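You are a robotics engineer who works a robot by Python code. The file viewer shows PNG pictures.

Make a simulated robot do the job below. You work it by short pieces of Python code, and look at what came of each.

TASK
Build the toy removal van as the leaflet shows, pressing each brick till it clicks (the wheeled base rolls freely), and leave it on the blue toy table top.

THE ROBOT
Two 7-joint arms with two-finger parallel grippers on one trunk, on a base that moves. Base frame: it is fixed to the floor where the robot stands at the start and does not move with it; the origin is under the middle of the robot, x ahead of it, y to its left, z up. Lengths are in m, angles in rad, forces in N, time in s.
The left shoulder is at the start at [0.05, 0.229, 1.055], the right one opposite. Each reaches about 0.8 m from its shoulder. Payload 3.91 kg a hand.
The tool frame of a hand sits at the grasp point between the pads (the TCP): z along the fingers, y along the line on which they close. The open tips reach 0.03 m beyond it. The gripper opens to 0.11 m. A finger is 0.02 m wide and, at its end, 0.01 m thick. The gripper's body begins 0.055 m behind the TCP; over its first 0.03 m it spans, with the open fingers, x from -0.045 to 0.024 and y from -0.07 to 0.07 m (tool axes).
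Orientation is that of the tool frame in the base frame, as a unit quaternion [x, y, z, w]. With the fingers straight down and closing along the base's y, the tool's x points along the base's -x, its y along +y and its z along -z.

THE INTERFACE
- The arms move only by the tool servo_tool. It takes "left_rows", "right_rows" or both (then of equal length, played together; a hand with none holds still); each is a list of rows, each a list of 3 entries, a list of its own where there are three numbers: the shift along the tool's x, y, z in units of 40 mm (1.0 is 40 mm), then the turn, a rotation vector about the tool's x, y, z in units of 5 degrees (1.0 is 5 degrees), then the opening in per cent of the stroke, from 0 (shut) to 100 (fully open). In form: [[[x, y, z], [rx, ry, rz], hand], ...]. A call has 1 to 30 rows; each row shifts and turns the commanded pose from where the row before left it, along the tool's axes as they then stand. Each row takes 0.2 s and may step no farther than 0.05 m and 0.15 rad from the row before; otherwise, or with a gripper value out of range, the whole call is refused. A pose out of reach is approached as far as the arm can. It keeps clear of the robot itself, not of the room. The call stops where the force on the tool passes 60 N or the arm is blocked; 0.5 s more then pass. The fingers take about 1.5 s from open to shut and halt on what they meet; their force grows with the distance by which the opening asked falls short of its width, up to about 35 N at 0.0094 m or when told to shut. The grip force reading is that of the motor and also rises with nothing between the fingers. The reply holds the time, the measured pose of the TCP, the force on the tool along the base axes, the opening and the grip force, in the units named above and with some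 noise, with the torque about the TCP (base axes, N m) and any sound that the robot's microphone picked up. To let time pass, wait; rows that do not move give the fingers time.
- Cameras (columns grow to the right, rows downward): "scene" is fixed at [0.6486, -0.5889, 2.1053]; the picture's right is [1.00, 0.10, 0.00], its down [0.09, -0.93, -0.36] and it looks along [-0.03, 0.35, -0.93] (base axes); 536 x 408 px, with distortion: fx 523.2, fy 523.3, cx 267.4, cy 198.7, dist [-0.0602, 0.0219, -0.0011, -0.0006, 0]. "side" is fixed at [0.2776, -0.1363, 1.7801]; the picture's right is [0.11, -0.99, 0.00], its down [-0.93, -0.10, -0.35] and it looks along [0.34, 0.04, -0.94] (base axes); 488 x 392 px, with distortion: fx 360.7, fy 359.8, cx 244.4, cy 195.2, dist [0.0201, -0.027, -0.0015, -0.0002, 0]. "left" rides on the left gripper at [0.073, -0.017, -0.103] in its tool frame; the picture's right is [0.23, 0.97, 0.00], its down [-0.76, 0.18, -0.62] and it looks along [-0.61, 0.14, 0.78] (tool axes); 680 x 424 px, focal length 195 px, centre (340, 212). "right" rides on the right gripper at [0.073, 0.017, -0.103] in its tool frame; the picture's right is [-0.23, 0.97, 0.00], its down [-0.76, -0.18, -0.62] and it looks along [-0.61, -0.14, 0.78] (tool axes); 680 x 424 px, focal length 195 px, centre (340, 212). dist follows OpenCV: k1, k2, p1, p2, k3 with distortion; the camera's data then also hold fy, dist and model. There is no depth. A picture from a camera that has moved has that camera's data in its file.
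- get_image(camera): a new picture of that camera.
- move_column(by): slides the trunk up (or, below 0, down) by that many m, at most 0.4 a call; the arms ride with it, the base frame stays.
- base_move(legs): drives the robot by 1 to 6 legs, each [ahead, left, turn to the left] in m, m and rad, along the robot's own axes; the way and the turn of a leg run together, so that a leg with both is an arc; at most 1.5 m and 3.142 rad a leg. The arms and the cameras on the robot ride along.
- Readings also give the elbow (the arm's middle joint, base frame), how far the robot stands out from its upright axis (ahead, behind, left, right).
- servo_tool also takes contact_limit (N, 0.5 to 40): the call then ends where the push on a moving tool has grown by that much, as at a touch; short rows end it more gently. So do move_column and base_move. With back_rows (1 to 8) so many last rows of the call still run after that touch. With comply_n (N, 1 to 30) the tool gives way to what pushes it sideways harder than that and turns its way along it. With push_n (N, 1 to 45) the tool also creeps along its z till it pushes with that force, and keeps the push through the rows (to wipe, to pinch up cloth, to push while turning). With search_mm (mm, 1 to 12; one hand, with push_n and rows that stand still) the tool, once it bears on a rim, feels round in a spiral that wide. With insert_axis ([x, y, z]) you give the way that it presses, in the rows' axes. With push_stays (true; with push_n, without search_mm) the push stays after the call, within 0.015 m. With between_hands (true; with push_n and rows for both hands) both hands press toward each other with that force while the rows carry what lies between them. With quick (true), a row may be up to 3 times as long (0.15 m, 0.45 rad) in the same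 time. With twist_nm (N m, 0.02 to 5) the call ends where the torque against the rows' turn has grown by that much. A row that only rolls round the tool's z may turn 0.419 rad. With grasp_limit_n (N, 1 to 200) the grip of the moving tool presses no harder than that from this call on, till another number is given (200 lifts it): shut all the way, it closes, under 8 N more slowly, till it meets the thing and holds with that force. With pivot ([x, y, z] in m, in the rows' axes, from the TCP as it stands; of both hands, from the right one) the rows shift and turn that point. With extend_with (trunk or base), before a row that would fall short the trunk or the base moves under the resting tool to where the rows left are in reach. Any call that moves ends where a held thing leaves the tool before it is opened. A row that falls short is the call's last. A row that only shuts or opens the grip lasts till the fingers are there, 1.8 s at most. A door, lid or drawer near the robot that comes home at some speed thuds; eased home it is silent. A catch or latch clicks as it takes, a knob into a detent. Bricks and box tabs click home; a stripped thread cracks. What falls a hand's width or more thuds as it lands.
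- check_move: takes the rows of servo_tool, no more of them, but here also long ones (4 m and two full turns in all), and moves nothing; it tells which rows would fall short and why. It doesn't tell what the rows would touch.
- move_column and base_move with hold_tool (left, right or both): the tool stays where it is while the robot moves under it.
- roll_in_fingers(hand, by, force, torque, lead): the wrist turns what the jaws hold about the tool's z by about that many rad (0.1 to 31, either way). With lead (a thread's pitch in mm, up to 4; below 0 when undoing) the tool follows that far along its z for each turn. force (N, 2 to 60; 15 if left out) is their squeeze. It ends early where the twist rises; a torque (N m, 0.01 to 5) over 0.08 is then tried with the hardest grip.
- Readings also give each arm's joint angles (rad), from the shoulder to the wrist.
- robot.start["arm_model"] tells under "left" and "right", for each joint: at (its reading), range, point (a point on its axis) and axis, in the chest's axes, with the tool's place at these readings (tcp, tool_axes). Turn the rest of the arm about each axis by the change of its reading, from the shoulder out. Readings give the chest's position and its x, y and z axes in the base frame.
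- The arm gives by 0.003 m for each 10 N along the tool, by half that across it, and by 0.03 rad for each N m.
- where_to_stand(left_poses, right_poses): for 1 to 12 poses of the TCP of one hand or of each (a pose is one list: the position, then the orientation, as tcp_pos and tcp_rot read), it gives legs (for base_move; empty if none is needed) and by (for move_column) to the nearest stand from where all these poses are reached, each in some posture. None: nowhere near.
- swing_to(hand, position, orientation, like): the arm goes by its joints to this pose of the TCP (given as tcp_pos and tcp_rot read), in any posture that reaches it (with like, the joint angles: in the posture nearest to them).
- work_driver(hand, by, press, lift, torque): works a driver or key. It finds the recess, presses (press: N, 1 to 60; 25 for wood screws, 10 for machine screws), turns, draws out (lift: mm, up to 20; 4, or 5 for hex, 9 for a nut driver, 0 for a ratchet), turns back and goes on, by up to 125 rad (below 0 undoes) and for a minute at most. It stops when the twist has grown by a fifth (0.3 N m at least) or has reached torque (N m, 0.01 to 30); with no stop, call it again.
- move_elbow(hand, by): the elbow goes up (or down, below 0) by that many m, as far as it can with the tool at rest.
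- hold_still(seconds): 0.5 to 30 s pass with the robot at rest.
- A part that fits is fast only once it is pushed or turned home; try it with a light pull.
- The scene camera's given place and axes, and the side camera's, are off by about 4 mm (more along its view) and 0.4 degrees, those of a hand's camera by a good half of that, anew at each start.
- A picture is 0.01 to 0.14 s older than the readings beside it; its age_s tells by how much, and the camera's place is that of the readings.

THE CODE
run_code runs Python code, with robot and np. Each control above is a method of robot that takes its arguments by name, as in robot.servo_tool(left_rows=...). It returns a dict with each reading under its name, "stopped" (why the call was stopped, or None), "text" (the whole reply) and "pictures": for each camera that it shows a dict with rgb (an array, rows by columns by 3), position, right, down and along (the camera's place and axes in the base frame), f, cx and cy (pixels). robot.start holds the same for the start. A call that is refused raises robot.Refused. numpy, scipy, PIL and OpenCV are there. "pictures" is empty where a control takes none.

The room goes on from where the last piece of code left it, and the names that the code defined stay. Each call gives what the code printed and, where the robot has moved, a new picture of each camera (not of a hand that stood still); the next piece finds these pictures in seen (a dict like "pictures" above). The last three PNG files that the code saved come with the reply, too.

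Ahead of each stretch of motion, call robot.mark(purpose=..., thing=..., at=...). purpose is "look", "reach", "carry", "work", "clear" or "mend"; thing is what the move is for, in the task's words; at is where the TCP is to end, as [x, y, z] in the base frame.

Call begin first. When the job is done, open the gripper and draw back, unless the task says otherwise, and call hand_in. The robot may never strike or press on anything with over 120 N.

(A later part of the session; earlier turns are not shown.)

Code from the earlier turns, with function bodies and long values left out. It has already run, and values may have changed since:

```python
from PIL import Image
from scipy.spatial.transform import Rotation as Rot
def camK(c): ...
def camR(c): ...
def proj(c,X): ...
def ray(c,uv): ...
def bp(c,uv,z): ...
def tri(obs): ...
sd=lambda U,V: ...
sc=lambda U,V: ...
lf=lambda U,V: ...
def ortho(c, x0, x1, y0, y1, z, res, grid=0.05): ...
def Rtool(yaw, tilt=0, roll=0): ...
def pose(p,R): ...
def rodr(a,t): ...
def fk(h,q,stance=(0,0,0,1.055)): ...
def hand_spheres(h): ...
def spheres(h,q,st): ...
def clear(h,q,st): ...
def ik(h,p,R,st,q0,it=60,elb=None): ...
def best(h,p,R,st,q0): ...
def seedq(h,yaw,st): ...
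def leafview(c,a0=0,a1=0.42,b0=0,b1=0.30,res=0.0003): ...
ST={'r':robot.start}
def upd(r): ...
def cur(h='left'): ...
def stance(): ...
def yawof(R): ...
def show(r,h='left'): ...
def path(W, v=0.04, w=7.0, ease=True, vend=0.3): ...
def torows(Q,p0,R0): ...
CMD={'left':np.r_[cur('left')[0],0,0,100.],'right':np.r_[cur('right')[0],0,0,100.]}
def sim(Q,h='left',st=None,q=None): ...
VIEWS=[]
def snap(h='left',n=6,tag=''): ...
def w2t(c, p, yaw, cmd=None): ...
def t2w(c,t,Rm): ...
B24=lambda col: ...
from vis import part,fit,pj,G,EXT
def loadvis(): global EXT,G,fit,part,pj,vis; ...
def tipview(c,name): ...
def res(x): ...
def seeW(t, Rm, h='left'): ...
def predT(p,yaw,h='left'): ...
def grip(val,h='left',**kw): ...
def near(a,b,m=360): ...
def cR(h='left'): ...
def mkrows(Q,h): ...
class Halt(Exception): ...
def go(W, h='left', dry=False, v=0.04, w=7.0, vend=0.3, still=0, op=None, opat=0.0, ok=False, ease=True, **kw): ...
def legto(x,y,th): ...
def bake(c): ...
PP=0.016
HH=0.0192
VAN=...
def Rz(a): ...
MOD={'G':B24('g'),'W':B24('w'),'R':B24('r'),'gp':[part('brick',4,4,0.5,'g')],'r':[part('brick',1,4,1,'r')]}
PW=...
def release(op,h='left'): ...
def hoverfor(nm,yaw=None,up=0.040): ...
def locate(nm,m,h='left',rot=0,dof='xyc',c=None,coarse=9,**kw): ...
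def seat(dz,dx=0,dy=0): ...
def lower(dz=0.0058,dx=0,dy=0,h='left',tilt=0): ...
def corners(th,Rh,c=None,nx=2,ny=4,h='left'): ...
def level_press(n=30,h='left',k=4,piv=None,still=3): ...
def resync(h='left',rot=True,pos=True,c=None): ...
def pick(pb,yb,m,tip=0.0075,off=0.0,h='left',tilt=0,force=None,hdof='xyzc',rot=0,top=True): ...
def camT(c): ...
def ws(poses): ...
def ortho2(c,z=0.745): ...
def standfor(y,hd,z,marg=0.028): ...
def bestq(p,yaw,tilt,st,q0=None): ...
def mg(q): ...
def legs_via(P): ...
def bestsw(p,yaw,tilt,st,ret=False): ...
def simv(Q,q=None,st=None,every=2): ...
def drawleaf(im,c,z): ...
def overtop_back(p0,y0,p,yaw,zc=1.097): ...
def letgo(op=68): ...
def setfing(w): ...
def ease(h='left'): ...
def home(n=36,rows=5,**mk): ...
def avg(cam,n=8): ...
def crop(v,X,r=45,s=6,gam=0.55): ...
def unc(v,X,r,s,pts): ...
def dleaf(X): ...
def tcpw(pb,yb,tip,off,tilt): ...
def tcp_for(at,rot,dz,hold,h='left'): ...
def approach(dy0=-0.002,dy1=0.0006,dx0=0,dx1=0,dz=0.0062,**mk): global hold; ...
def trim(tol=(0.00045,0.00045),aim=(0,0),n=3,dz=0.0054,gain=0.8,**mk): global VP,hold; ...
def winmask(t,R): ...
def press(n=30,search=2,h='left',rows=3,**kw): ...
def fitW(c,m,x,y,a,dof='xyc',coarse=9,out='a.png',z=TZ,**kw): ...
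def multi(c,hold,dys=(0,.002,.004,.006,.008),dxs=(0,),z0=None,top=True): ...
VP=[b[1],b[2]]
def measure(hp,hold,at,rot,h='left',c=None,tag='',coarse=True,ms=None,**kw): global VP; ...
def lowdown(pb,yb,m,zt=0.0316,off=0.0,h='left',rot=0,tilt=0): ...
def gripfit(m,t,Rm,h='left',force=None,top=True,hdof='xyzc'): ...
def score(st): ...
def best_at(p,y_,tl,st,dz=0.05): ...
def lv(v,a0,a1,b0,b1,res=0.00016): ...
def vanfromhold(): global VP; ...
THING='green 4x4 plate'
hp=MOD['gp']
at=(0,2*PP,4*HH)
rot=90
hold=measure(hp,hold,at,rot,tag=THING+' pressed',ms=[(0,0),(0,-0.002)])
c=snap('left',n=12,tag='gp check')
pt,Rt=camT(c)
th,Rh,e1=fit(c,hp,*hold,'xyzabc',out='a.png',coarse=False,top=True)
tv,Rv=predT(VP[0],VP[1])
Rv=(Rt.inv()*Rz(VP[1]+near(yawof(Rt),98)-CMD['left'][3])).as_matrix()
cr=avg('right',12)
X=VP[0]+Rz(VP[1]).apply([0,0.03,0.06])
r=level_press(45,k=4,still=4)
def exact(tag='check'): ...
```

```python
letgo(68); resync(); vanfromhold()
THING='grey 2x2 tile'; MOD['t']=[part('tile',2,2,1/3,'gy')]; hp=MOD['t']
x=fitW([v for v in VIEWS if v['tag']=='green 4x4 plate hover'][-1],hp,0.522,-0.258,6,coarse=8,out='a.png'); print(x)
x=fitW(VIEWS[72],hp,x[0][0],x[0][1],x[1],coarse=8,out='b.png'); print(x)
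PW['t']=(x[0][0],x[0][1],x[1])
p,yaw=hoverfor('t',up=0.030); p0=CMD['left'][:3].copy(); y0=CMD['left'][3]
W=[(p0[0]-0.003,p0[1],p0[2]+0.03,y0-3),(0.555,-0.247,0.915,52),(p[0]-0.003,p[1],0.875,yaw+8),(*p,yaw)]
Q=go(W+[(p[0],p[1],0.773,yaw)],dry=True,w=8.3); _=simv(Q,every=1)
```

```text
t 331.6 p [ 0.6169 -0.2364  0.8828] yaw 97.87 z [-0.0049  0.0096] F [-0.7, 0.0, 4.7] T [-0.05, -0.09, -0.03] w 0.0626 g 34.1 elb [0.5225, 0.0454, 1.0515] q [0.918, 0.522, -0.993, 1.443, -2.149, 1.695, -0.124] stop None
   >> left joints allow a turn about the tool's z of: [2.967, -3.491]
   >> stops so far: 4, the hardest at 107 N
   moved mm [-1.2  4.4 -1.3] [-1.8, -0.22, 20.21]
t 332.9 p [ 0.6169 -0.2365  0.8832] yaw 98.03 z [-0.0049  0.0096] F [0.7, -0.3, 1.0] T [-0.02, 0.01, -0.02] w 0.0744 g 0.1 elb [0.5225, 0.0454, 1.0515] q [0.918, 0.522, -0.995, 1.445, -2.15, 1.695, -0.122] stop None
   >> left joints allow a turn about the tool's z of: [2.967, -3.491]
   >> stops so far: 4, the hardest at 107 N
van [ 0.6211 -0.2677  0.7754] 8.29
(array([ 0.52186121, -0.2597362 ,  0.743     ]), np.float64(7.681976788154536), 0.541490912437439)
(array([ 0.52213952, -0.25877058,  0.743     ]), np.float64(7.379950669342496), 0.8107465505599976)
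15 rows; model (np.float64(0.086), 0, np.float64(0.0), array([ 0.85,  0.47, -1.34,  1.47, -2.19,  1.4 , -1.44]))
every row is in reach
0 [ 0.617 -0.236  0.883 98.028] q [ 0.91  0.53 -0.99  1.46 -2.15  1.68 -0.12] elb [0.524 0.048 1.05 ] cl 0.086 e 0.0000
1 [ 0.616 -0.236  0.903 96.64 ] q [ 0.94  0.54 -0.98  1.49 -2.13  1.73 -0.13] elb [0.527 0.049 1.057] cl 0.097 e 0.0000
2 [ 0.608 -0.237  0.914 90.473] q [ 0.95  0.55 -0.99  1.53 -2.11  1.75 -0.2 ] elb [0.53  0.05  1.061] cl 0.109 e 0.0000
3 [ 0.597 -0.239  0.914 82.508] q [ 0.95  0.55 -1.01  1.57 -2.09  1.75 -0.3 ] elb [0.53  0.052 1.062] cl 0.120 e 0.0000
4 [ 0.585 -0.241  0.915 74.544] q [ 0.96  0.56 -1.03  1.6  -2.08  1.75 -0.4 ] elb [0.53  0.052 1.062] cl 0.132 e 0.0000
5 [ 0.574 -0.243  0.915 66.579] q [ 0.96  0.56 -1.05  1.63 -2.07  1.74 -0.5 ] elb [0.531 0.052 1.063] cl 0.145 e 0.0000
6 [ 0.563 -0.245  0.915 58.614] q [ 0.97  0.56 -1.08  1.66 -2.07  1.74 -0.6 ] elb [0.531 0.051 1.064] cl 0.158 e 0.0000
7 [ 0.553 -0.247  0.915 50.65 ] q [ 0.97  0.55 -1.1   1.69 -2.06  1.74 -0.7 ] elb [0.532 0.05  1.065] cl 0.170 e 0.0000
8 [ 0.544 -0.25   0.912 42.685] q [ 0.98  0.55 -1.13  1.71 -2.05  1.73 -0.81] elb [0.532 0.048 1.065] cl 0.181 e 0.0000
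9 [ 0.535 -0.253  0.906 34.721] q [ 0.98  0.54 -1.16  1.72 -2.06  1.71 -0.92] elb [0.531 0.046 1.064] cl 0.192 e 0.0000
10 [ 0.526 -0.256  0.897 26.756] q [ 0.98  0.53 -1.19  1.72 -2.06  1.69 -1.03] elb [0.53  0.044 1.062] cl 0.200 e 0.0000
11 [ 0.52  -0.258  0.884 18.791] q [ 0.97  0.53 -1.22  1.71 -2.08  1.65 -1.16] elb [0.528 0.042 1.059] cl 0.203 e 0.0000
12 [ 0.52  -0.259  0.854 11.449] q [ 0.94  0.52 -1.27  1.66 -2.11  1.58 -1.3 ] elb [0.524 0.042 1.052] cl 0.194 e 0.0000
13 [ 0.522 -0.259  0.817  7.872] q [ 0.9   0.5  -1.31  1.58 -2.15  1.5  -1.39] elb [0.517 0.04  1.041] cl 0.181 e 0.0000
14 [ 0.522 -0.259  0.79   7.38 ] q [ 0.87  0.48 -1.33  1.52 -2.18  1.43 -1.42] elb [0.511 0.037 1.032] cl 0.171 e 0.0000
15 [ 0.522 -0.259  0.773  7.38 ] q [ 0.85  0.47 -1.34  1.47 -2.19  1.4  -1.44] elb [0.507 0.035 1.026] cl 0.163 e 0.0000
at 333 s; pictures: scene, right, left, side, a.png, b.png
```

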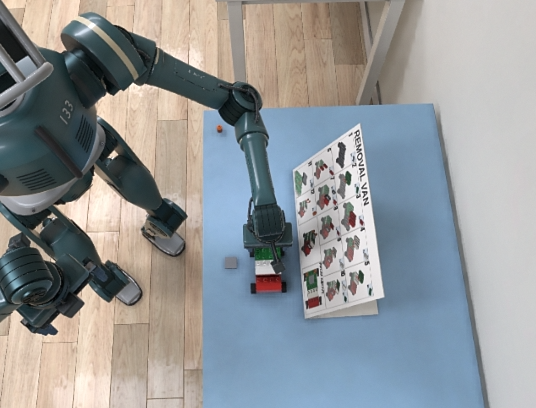

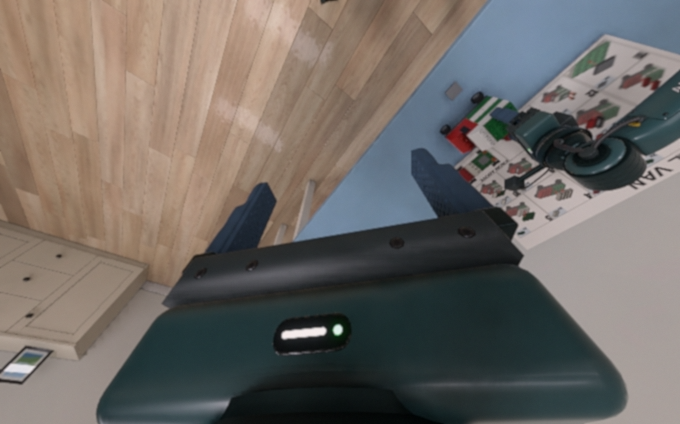

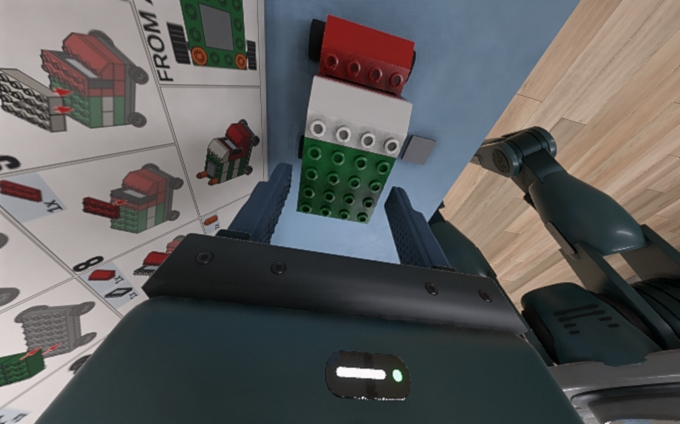

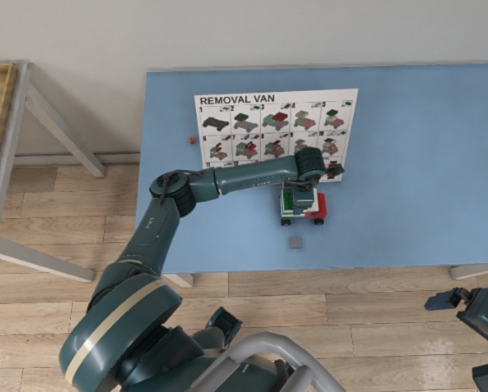

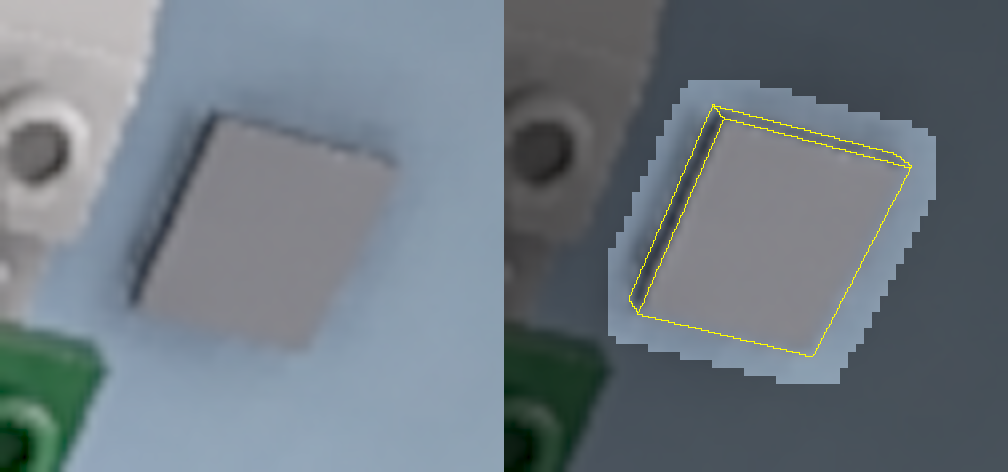

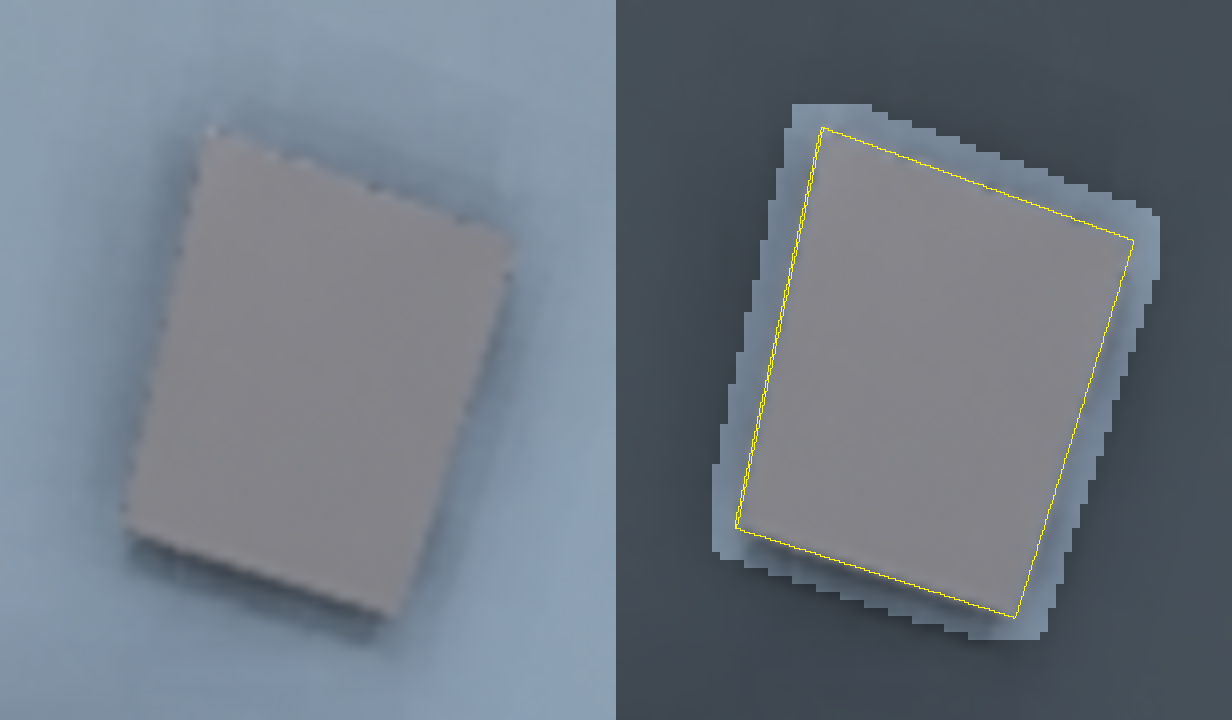

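```python
robot.mark(purpose='reach',thing=THING,at=list(p))
go(W,w=8.3,op=43,opat=0.25)
pb,yb=locate('t',hp); print(camT(VIEWS[-1])[0],cur()[0],CMD['left'])
```

```text
t 336.1 p [ 0.5221 -0.2582  0.7987] yaw 7.22 z [-0.0084  0.0055] F [0.6, -0.3, -0.9] T [0.02, 0.02, 0.01] w 0.0473 g 0.1 elb [0.518, 0.0378, 1.0369] q [0.894, 0.49, -1.33, 1.539, -2.149, 1.457, -1.417] stop None
   >> left joints allow a turn about the tool's z of: [1.745, -4.887]
   >> stops so far: 4, the hardest at 107 N
   err mm [-0.04  0.57 -2.8 ] rot [ 0.31  0.48 -0.16]
t at [ 0.5212 -0.2593  0.7458] yaw 7.71 e 0.49 free z [ 0.52   -0.2599  0.7485] gap 0.65
[ 0.52288748 -0.25935974  0.79874627] [ 0.5221 -0.2582  0.7987] [ 0.52213952 -0.25877058  0.8015      7.37995067  0.         43.        ]
at 336 s; pictures: scene, left, side, a.png
```

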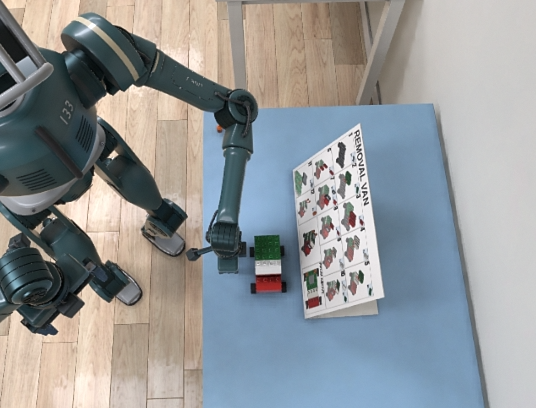

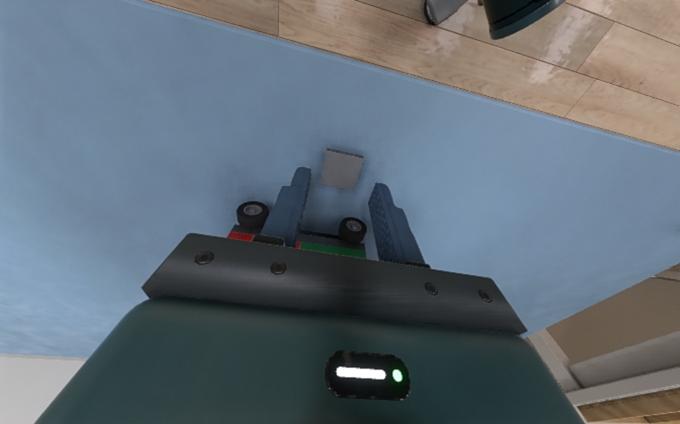

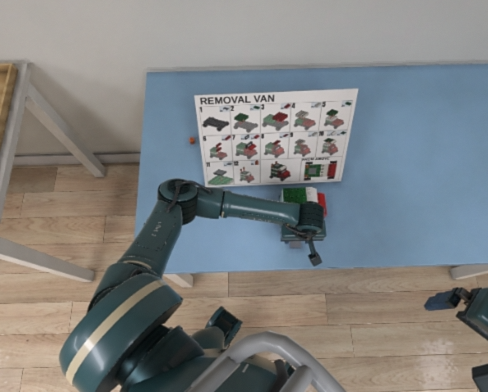

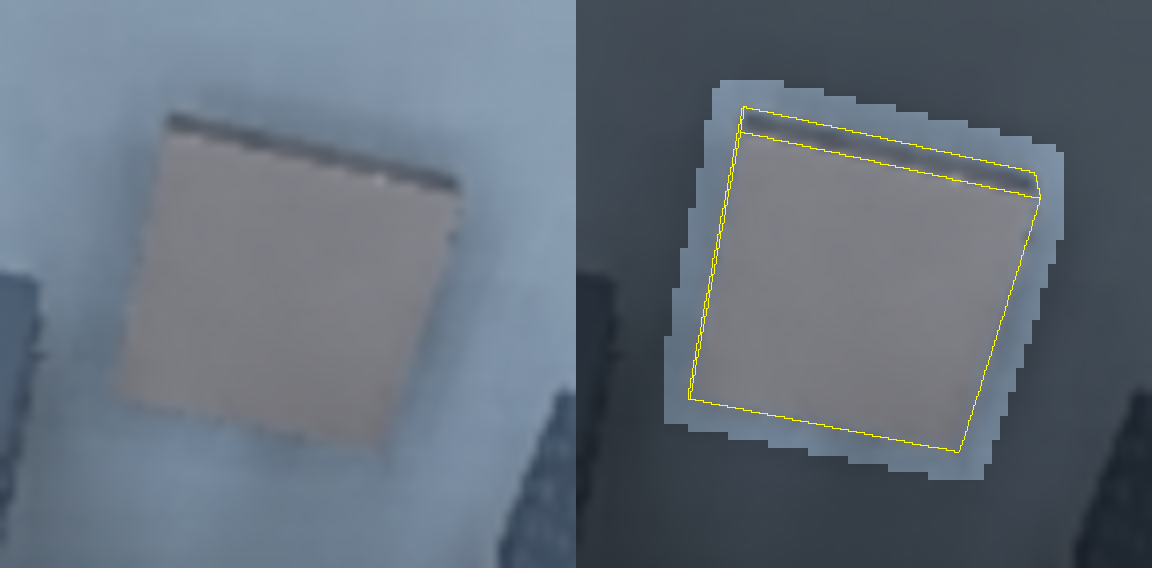

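```python
c=VIEWS[-1]; resync(pos=False,c=c); pb,yb=locate('t',hp,c=c)
t,Rm=lowdown(pb,yb,hp,zt=0.0324)
print('table in tool from readings', np.mean([camT(VIEWS[-1])[0][2],cur()[0][2]])-0.7431)
```

```text
t at [ 0.5208 -0.259   0.7458] yaw 7.37 e 0.48 free z [ 0.5194 -0.2596  0.749 ] gap 0.72
t 338.0 p [ 0.5199 -0.258   0.776 ] yaw 7.91 z [ 0.0061 -0.0016] F [0.0, 0.9, -0.3] T [-0.02, 0.02, 0.0] w 0.0473 g 0.0 elb [0.5098, 0.0367, 1.0293] q [0.862, 0.473, -1.351, 1.494, -2.187, 1.401, -1.415] stop None
   >> left joints allow a turn about the tool's z of: [1.745, -4.887]
   >> stops so far: 4, the hardest at 107 N
   err mm [-0.92  1.02 -2.18] rot [-0.09 -0.35  0.54]
in tool [-0.36  0.08 31.32] [-4.01  1.82 38.06] [6.75 0.   0.  ] e 0.62 cam z 0.7755514973147428
table in tool from readings 0.03267574865737144
at 338 s; pictures: scene, left, side, a.png
```

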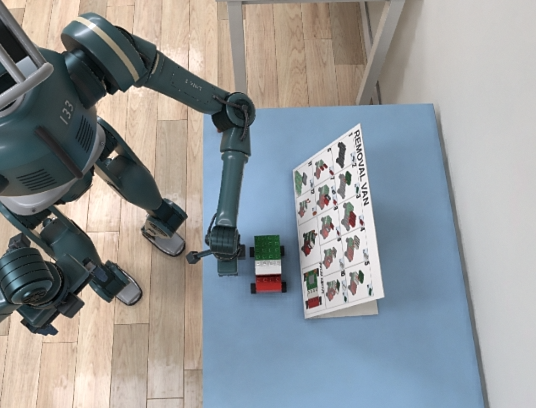

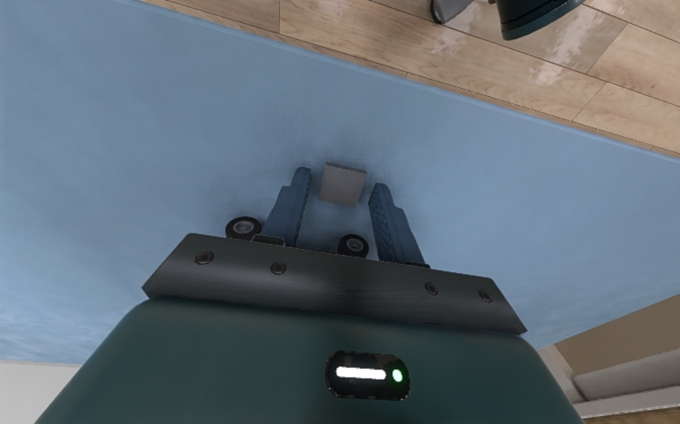

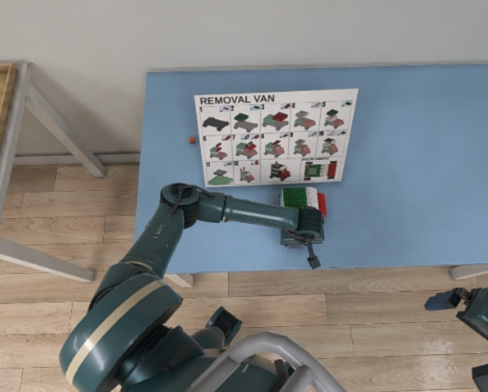

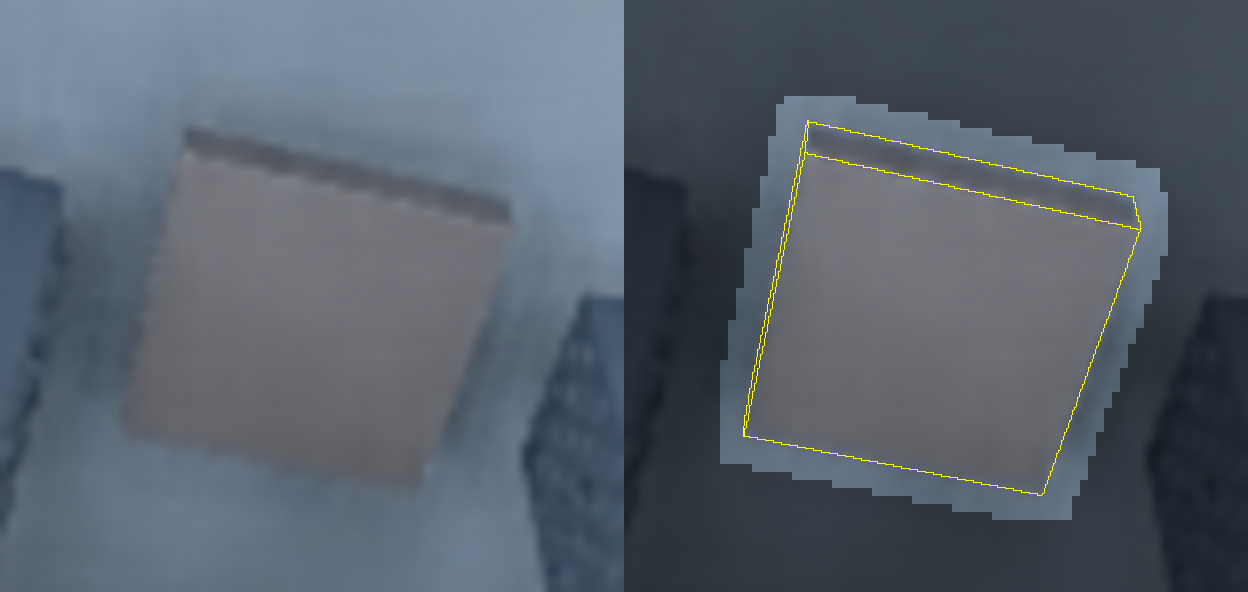

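```python
r=grip(0); c=snap('left',n=10,tag=THING+' gripped')
t0=np.array([-0.001,0.0001,0.0325])
for gap in (0.0002,0.0004):
    G['gap']=gap
    t,R_,e=fit(c,hp,t0,Rm,'xyzc',out='a.png',coarse=3,fg=False); print(gap,np.round(t*1000,2),np.round(seeW(t,R_,'left')[1],2),'e %.2f'%e)
G['gap']=0.0004
t,R_,e=fit(c,hp,t0,Rm,'xyc',out='a.png',coarse=3); print('z fixed',np.round(t*1000,2),np.round(seeW(t,R_,'left')[1],2),'e %.2f'%e,G['lastgap'],camT(c)[0],CMD['left'])
hold=(t,R_)
```

```text
t 338.9 p [ 0.5199 -0.258   0.7765] yaw 7.91 z [ 0.0061 -0.0016] F [-0.4, 0.5, 1.2] T [0.01, -0.01, 0.02] w 0.0003 g 26.7 elb [0.5098, 0.0367, 1.0293] q [0.864, 0.473, -1.351, 1.494, -2.185, 1.401, -1.414] stop None
   >> left joints allow a turn about the tool's z of: [1.745, -4.887]
   >> stops so far: 4, the hardest at 107 N
0.0002 [-2.16 -1.37 34.87] [8.71 0.   0.  ] e 0.77
0.0004 [-1.12 -5.49 32.81] [8.31 0.   0.  ] e 0.77
z fixed [-0.84 -5.44 32.5 ] [8.42 0.   0.  ] e 0.77 0.0005383228021267392 [ 0.52074484 -0.25968188  0.77602675] [ 0.52082082 -0.25901938  0.77817686  7.36890782  0.          0.        ]
at 339 s; pictures: scene, left, side, a.png
```

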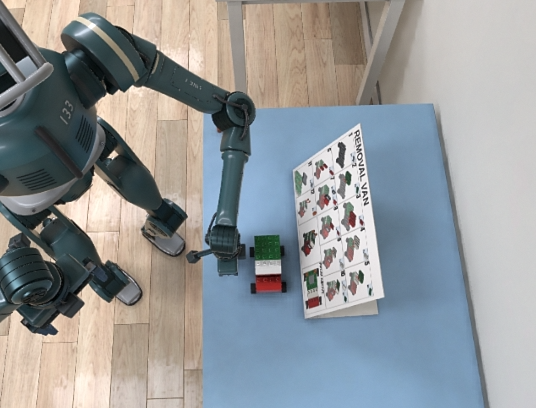

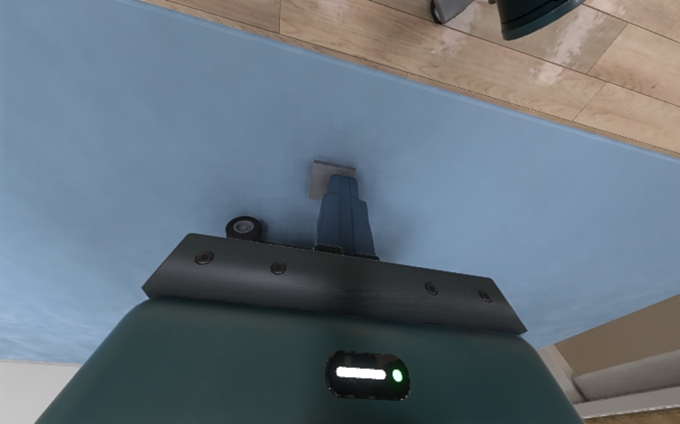

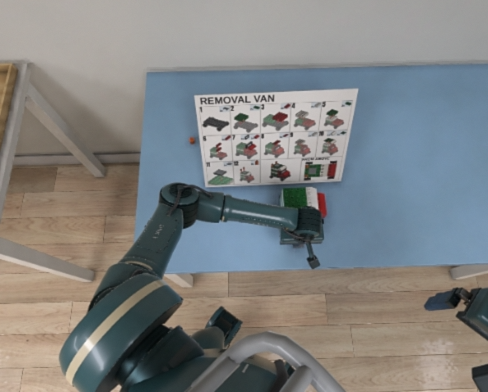

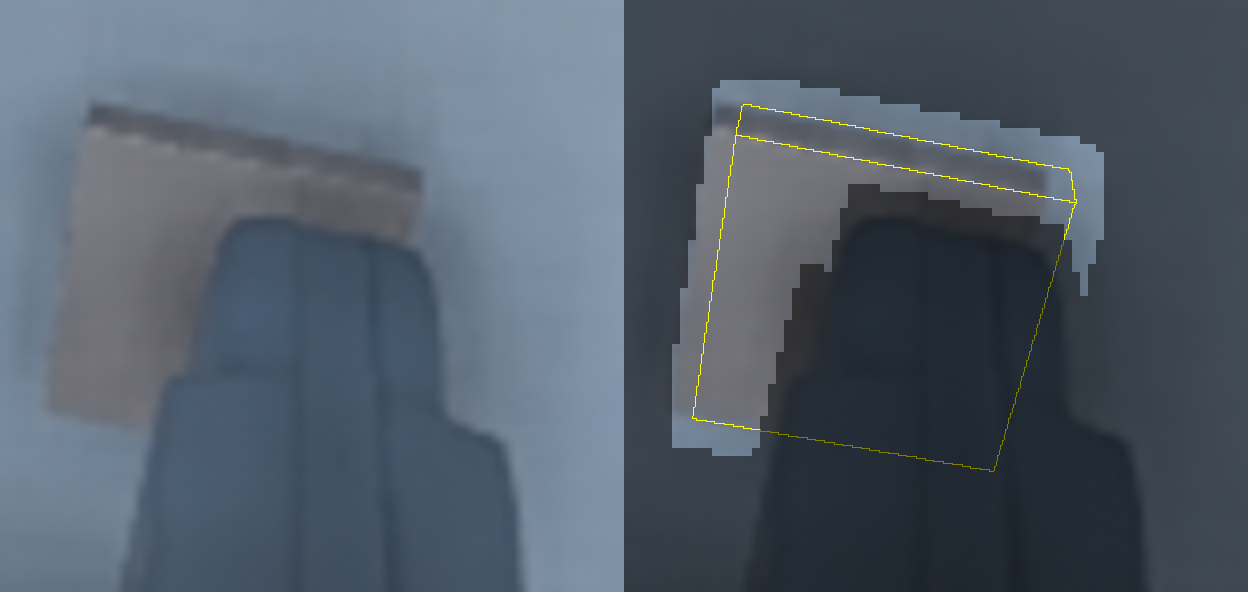

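```python
p0=CMD['left'][:3].copy(); y0=CMD['left'][3]
p1=p0+[0,0,0.003]+Rtool(y0).apply([0,-0.008,0])
robot.mark(purpose='mend',thing=THING,at=list(p1))
go([(p0[0],p0[1],p0[2]+0.003,y0),(*p1,y0)],v=0.004,ease=False,op=44,opat=0.3,still=2)
c=snap('left',n=10,tag=THING+' again'); print(ST['r']['left_width'],camT(c)[0],cur()[0])
zt=np.mean([camT(c)[0][2],cur()[0][2]])-0.7431
t,Rm,e=fit(c,hp,np.array([-0.001,0,zt]),Rm,'xyc',out='a.png',coarse=8); print(np.round(t*1000,2),np.round(seeW(t,Rm,'left')[1],2),'e %.2f'%e,G['lastgap'])
```

```text
t 340.0 p [ 0.5226 -0.2678  0.7787] yaw 7.91 z [ 0.0041 -0.0017] F [0.1, -0.1, 0.5] T [0.02, -0.02, 0.0] w 0.0477 g 0.1 elb [0.5072, 0.0275, 1.0282] q [0.876, 0.45, -1.349, 1.468, -2.178, 1.407, -1.422] stop None
   >> left joints allow a turn about the tool's z of: [1.745, -4.887]
   >> stops so far: 4, the hardest at 107 N
   err mm [ 0.75 -0.85 -2.48] rot [-0.1  -0.24  0.54]
0.0477 [ 0.52299344 -0.26727046  0.77957544] [ 0.5226 -0.2678  0.7787]
[-0.56  0.26 36.04] [8. 0. 0.] e 0.57 0.00019671817424836758
at 340 s; pictures: scene, left, side, a.png
```

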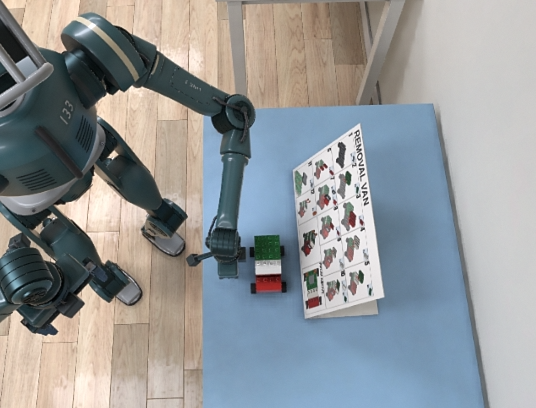

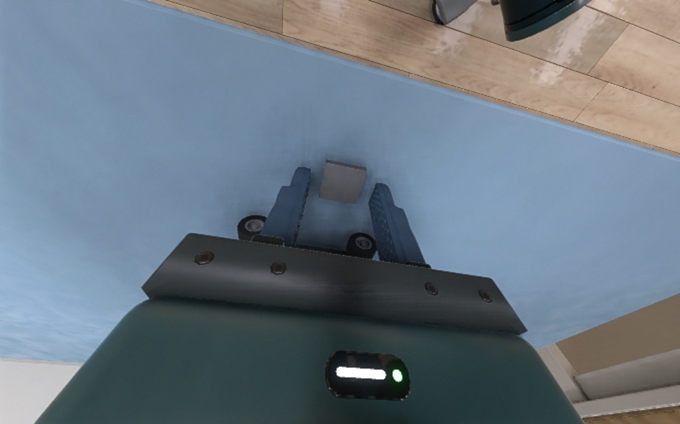

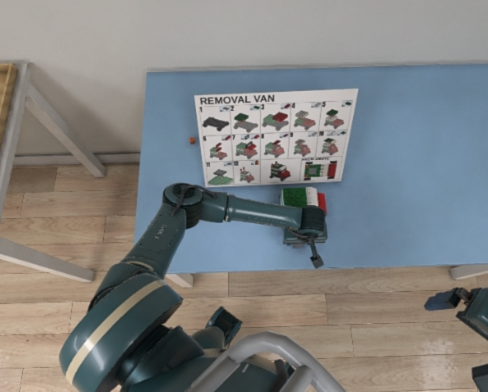

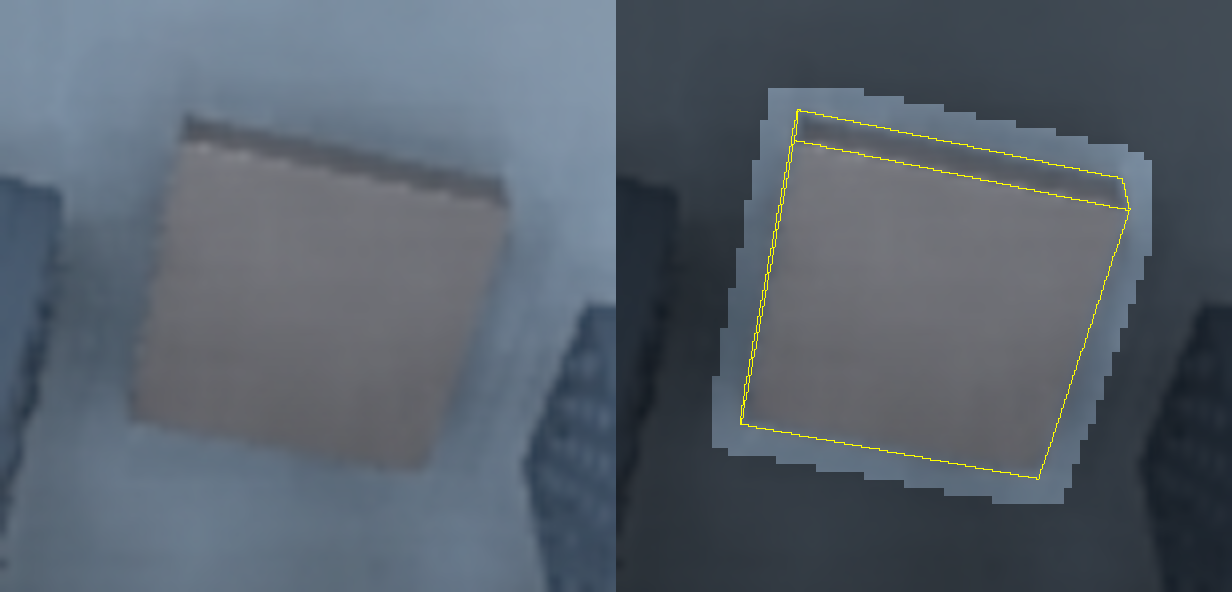

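```python
p0=CMD['left'][:3].copy(); y0=CMD['left'][3]
p1=p0+[0,0,-0.0062]
robot.mark(purpose='reach',thing=THING,at=list(p1))
r=go([(*p1,y0)],v=0.003,ease=False,contact_limit=3)
c=snap('left',n=10,tag=THING+' low again'); zt=np.mean([camT(c)[0][2],cur()[0][2]])-0.7431; print('table in tool',zt)
if zt<0.031 and abs(r['left_wrist_force'][2])<2.5:
    r=grip(0); c=snap('left',n=10,tag=THING+' gripped')
    zt=np.mean([camT(c)[0][2],cur()[0][2],zt+0.7431])-0.7431
    t0=np.array([-0.001,0.0001,zt])
    for gap in (0.0002,0.0004):
        G['gap']=gap
        t,R_,e=fit(c,hp,t0,Rm,'xyzc',coarse=3,fg=False); print(gap,np.round(t*1000,2),np.round(seeW(t,R_,'left')[1],2),'e %.2f'%e)
    G['gap']=0.0004
    t,R_,e=fit(c,hp,t0,Rm,'xyc',out='a.png',coarse=3); print('z fixed',np.round(t*1000,2),np.round(seeW(t,R_,'left')[1],2),'e %.2f'%e,G['lastgap'],CMD['left'])
    hold=(t,R_)
```

```text
t 340.9 p [ 0.5243 -0.2662  0.7721] yaw 7.91 z [ 0.0061 -0.0016] F [1.0, -0.5, 0.0] T [0.01, 0.01, 0.03] w 0.0477 g 0.1 elb [0.5064, 0.0265, 1.0297] q [0.869, 0.447, -1.354, 1.45, -2.183, 1.393, -1.428] stop None
   >> left joints allow a turn about the tool's z of: [1.745, -4.887]
   >> stops so far: 4, the hardest at 107 N
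   err mm [ 2.45  0.75 -2.88] rot [-0.09 -0.35  0.54]
table in tool 0.029571000072785902
t 341.7 p [ 0.5242 -0.2662  0.7719] yaw 7.91 z [ 0.0061 -0.0016] F [0.1, -0.2, 0.1] T [-0.01, -0.01, -0.03] w 0.0305 g 35.0 elb [0.5064, 0.0265, 1.0297] q [0.869, 0.445, -1.354, 1.45, -2.183, 1.391, -1.428] stop None
   >> left joints allow a turn about the tool's z of: [1.745, -4.887]
   >> stops so far: 4, the hardest at 107 N
0.0002 [-0.58  0.23 30.33] [8.33 0.   0.  ] e 0.57
0.0004 [ 0.13  0.12 29.14] [8.36 0.   0.  ] e 0.58
z fixed [-0.05  0.2  29.44] [8.42 0.   0.  ] e 0.58 0.0003421705639621529 [ 0.52184688 -0.2669533   0.77497686  7.36890782  0.          0.        ]
at 342 s; pictures: scene, left, side, a.png
```

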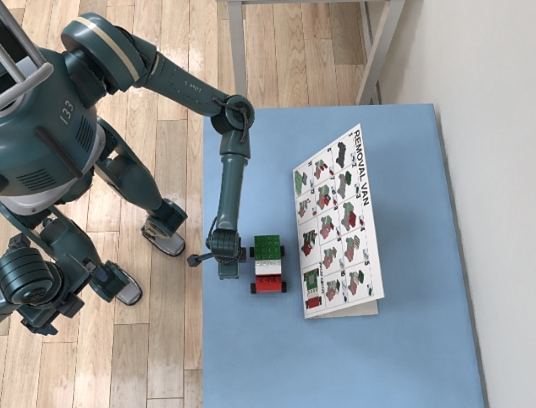

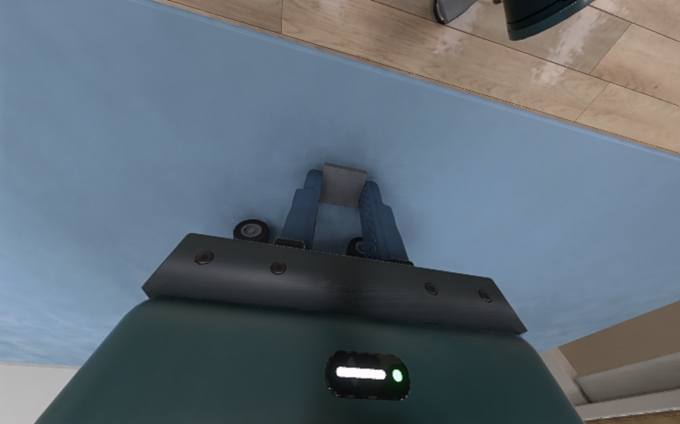

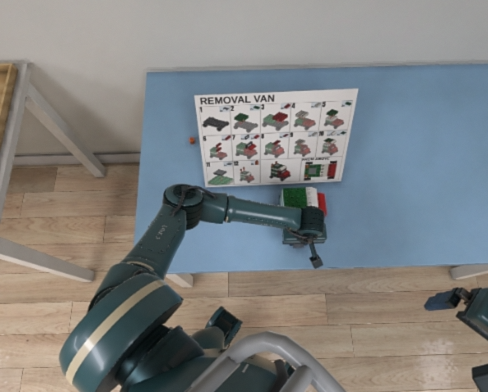

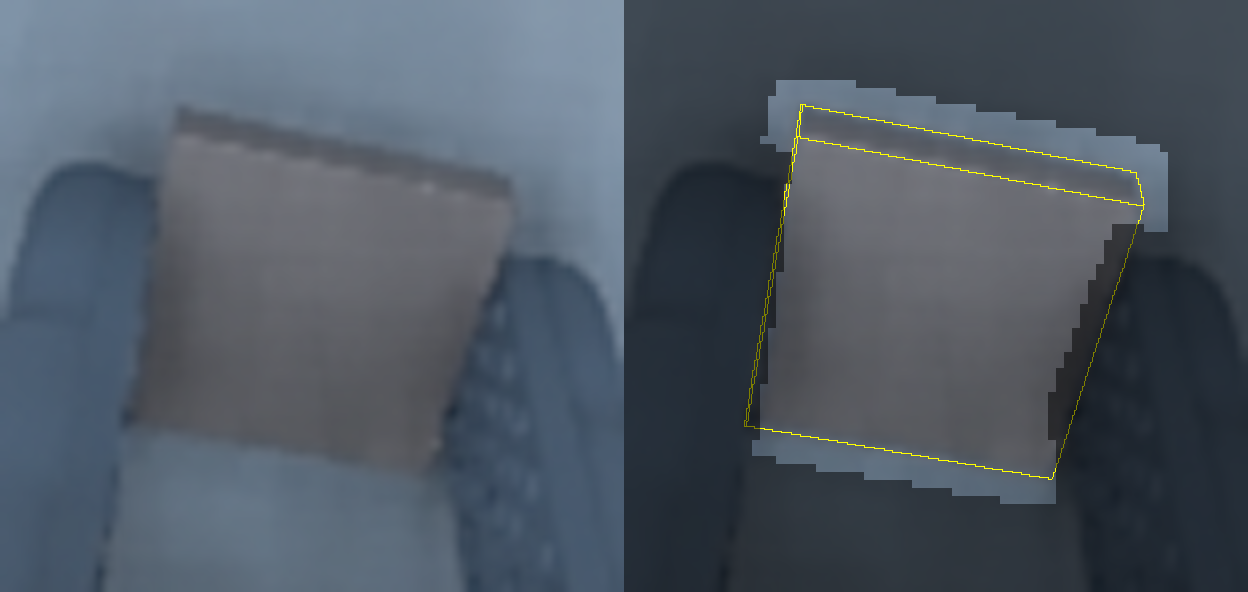

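```python
hold=(np.array([-0.0001,0.0002,0.0295]),(cR().inv()*Rz(CMD['left'][3]+0.55)).as_matrix())
at=(0,2*PP,4*HH+0.0064); rot=0
p,yaw=seat(0.016,-0.002,0); p0=CMD['left'][:3].copy(); y0=CMD['left'][3]; print(p,yaw)
W=[(p0[0],p0[1],p0[2]+0.06,y0),(0.545,-0.259,0.90,y0),(0.585,-0.245,0.913,yaw),(*p,yaw)]
Q=go(W,dry=True); _=simv(Q,every=1)
if 'every row' in robot.check_move(left_rows=mkrows(Q,'left'))['text'] and sim(Q)[0]>0.03:
    robot.mark(purpose='carry',thing=THING,at=list(p))
    go(W)
    hold0=hold
    hold=measure(hp,hold,at,rot,tag=THING+' hover',coarse=9,hdof='')
```

```text
[ 0.61441064 -0.23649694  0.9047    ] 7.742081945757337
7 rows; model (np.float64(0.135), 7, np.float64(0.0), array([ 1.08,  0.6 , -1.21,  1.5 , -1.97,  1.61, -1.61]))
every row is in reach
0 [ 0.522 -0.267  0.775  7.369] q [ 0.87  0.44 -1.35  1.45 -2.18  1.4  -1.43] elb [0.508 0.027 1.028] cl 0.165 e 0.0000
1 [ 0.522 -0.267  0.794  7.369] q [ 0.9   0.46 -1.34  1.5  -2.16  1.44 -1.42] elb [0.513 0.029 1.034] cl 0.175 e 0.0000
2 [ 0.522 -0.267  0.827  7.369] q [ 0.94  0.48 -1.32  1.58 -2.13  1.51 -1.39] elb [0.52  0.032 1.046] cl 0.184 e 0.0000
3 [ 0.526 -0.265  0.864  7.369] q [ 0.99  0.51 -1.28  1.64 -2.07  1.58 -1.38] elb [0.529 0.035 1.06 ] cl 0.194 e 0.0000
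4 [ 0.543 -0.26   0.898  7.369] q [ 1.04  0.54 -1.24  1.66 -2.02  1.64 -1.4 ] elb [0.537 0.041 1.076] cl 0.196 e 0.0000
5 [ 0.574 -0.249  0.912  7.681] q [ 1.07  0.58 -1.22  1.61 -1.98  1.65 -1.48] elb [0.543 0.05  1.087] cl 0.175 e 0.0000
6 [ 0.6   -0.241  0.911  7.742] q [ 1.08  0.6  -1.21  1.55 -1.97  1.63 -1.56] elb [0.545 0.055 1.091] cl 0.152 e 0.0000
7 [ 0.614 -0.236  0.905  7.742] q [ 1.08  0.6  -1.21  1.5  -1.97  1.61 -1.61] elb [0.545 0.056 1.091] cl 0.135 e 0.0000
t 343.5 p [ 0.6139 -0.2366  0.9032] yaw 7.91 z [ 0.0043 -0.0037] F [0.3, 0.6, 0.3] T [0.0, 0.02, -0.02] w 0.0305 g 35.6 elb [0.5445, 0.0548, 1.0938] q [1.075, 0.602, -1.203, 1.497, -1.979, 1.606, -1.606] stop None
   >> left joints allow a turn about the tool's z of: [1.396, -4.887]
   >> stops so far: 4, the hardest at 107 N
   err mm [-0.51 -0.1  -1.5 ] rot [-0.21 -0.24  0.17]
van [ 0.622  -0.2682  0.7764] [8.18 0.   0.  ] moved [ 0.92 -0.51  0.43] e 0.54
held [-0.1  0.2 29.5] e 0.00  off its seat (van axes, mm) [-2.9   0.63 15.57] angles [0.11 0.   0.  ]
at 344 s; pictures: scene, left, side, b.png
```

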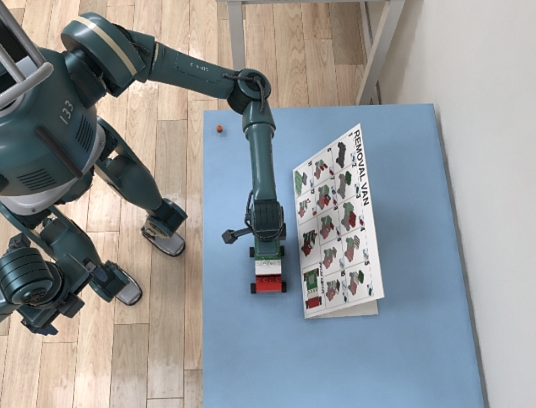

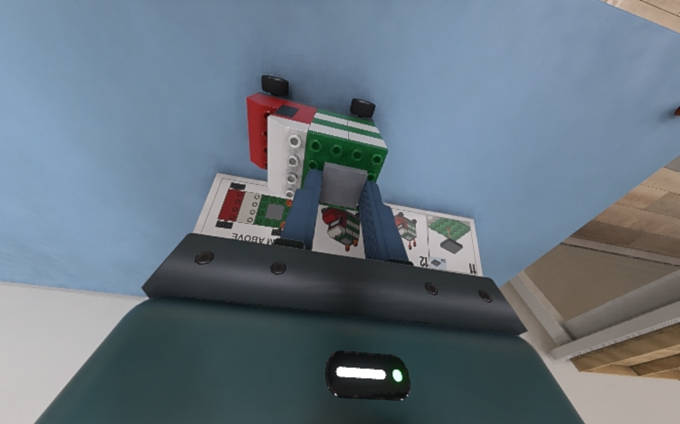

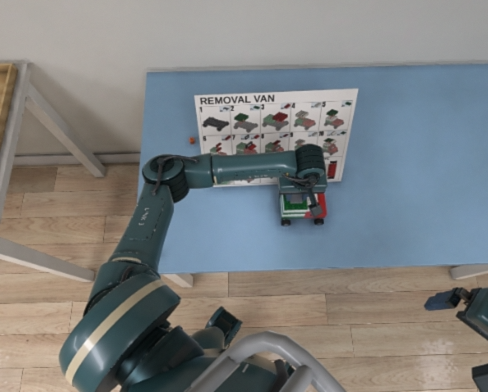

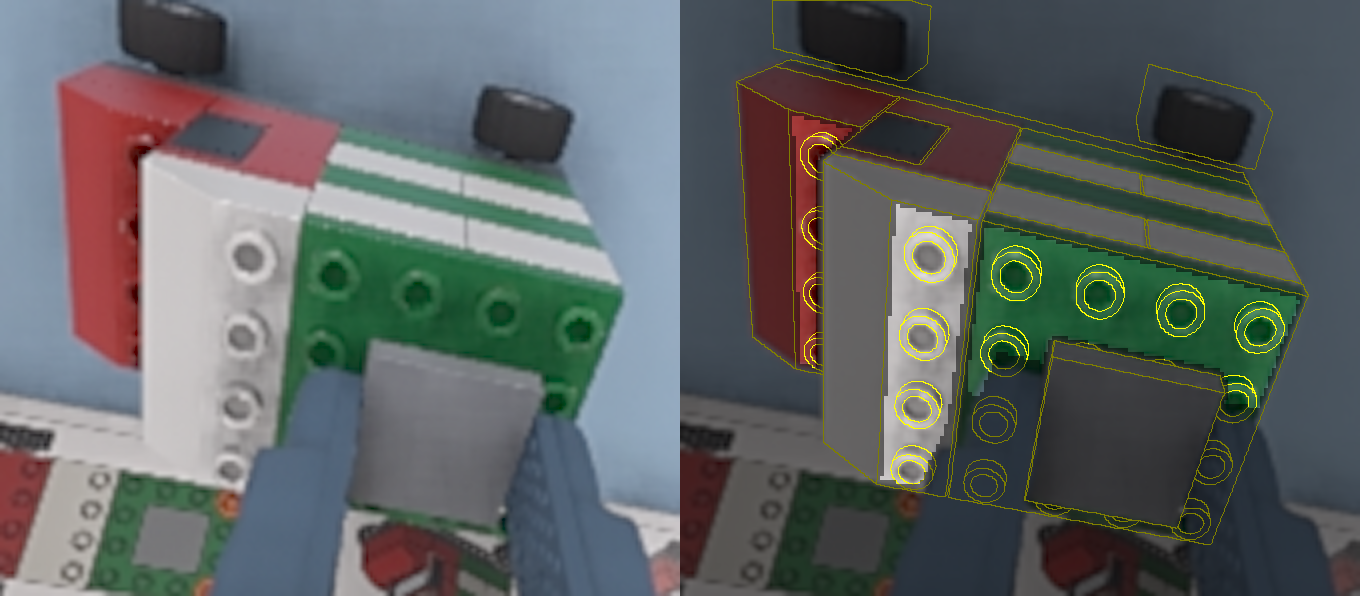

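```python
c=VIEWS[-1]; tv,Rv=predT(VP[0],VP[1])
t,R_,e=fit(c,hp,*hold,'xyc',out='a.png',coarse=False,back=[(VAN,tv,Rv)]); print('z fixed',np.round(t*1000,2),np.round(seeW(t,R_,'left')[1][0]-CMD['left'][3],2),'e %.2f'%e,G['lastgap'])
t2,R2,e=fit(c,hp,*hold,'xyzc',coarse=False,back=[(VAN,tv,Rv)],fg=False); print('z free',np.round(t2*1000,2),np.round(seeW(t2,R2,'left')[1][0]-CMD['left'][3],2),'e %.2f'%e)
hold=(0.5*(t+hold[0]),hold[1])
approach(0,0,dz=0.0056,hdof='')
print(trim(tol=(.0004,.0004),aim=(0,0),n=4,hdof='',dz=0.0054))
```

```text
z fixed [-0.1   0.11 29.5 ] 0.5 e 0.55 0.00042644702176766004
z free [-0.12  0.1  29.51] 0.49 e 0.55
t 344.7 p [ 0.6181 -0.2354  0.8934] yaw 7.91 z [ 0.0041 -0.0017] F [0.1, -0.7, -0.4] T [-0.01, 0.02, 0.0] w 0.0305 g 34.7 elb [0.5429, 0.0557, 1.0886] q [1.063, 0.597, -1.211, 1.473, -1.99, 1.581, -1.621] stop None
   >> left joints allow a turn about the tool's z of: [1.396, -5.061]
   >> stops so far: 4, the hardest at 107 N
   err mm [ 0.74  1.26 -1.33] rot [-0.1  -0.24  0.28]
van [ 0.622  -0.269   0.7775] [8.05 0.   0.  ] moved [ 0.01 -0.84  1.02] e 0.52
held [-0.1   0.15 29.5 ] e 0.00  off its seat (van axes, mm) [0.04 0.83 4.58] angles [0.13 0.   0.  ]
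t 345.0 p [ 0.6181 -0.2355  0.8935] yaw 7.91 z [ 0.0041 -0.0017] F [0.0, 0.8, 1.2] T [-0.01, 0.03, 0.0] w 0.0305 g 34.8 elb [0.5429, 0.0557, 1.0886] q [1.063, 0.597, -1.21, 1.473, -1.99, 1.581, -1.621] stop None
   >> left joints allow a turn about the tool's z of: [1.396, -5.061]
   >> stops so far: 4, the hardest at 107 N
   err mm [ 0.67  1.82 -1.81] rot [-0.1  -0.24  0.28]
van [ 0.622  -0.2696  0.778 ] [8.02 0.   0.  ] moved [ 0.01 -0.6   0.54] e 0.52
held [-0.1   0.15 29.5 ] e 0.00  off its seat (van axes, mm) [0.07 0.76 4.62] angles [0.16 0.   0.  ]
t 345.4 p [ 0.6183 -0.2377  0.8944] yaw 7.91 z [ 0.0061 -0.0016] F [-0.7, -0.2, 0.8] T [0.0, 0.0, -0.04] w 0.0305 g 35.0 elb [0.5391, 0.0529, 1.0862] q [1.065, 0.595, -1.21, 1.471, -1.988, 1.585, -1.621] stop None
   >> left joints allow a turn about the tool's z of: [1.396, -5.061]
   >> stops so far: 4, the hardest at 107 N
   err mm [ 0.84  0.23 -1.45] rot [-0.09 -0.35  0.28]
van [ 0.622  -0.2692  0.7776] [8.02 0.   0.  ] moved [-0.06  0.36 -0.38] e 0.53
held [-0.1   0.15 29.5 ] e 0.00  off its seat (van axes, mm) [ 0.02 -0.21  5.54] angles [0.16 0.   0.  ]
True
at 345 s; pictures: scene, left, side, a.png, b.png
```

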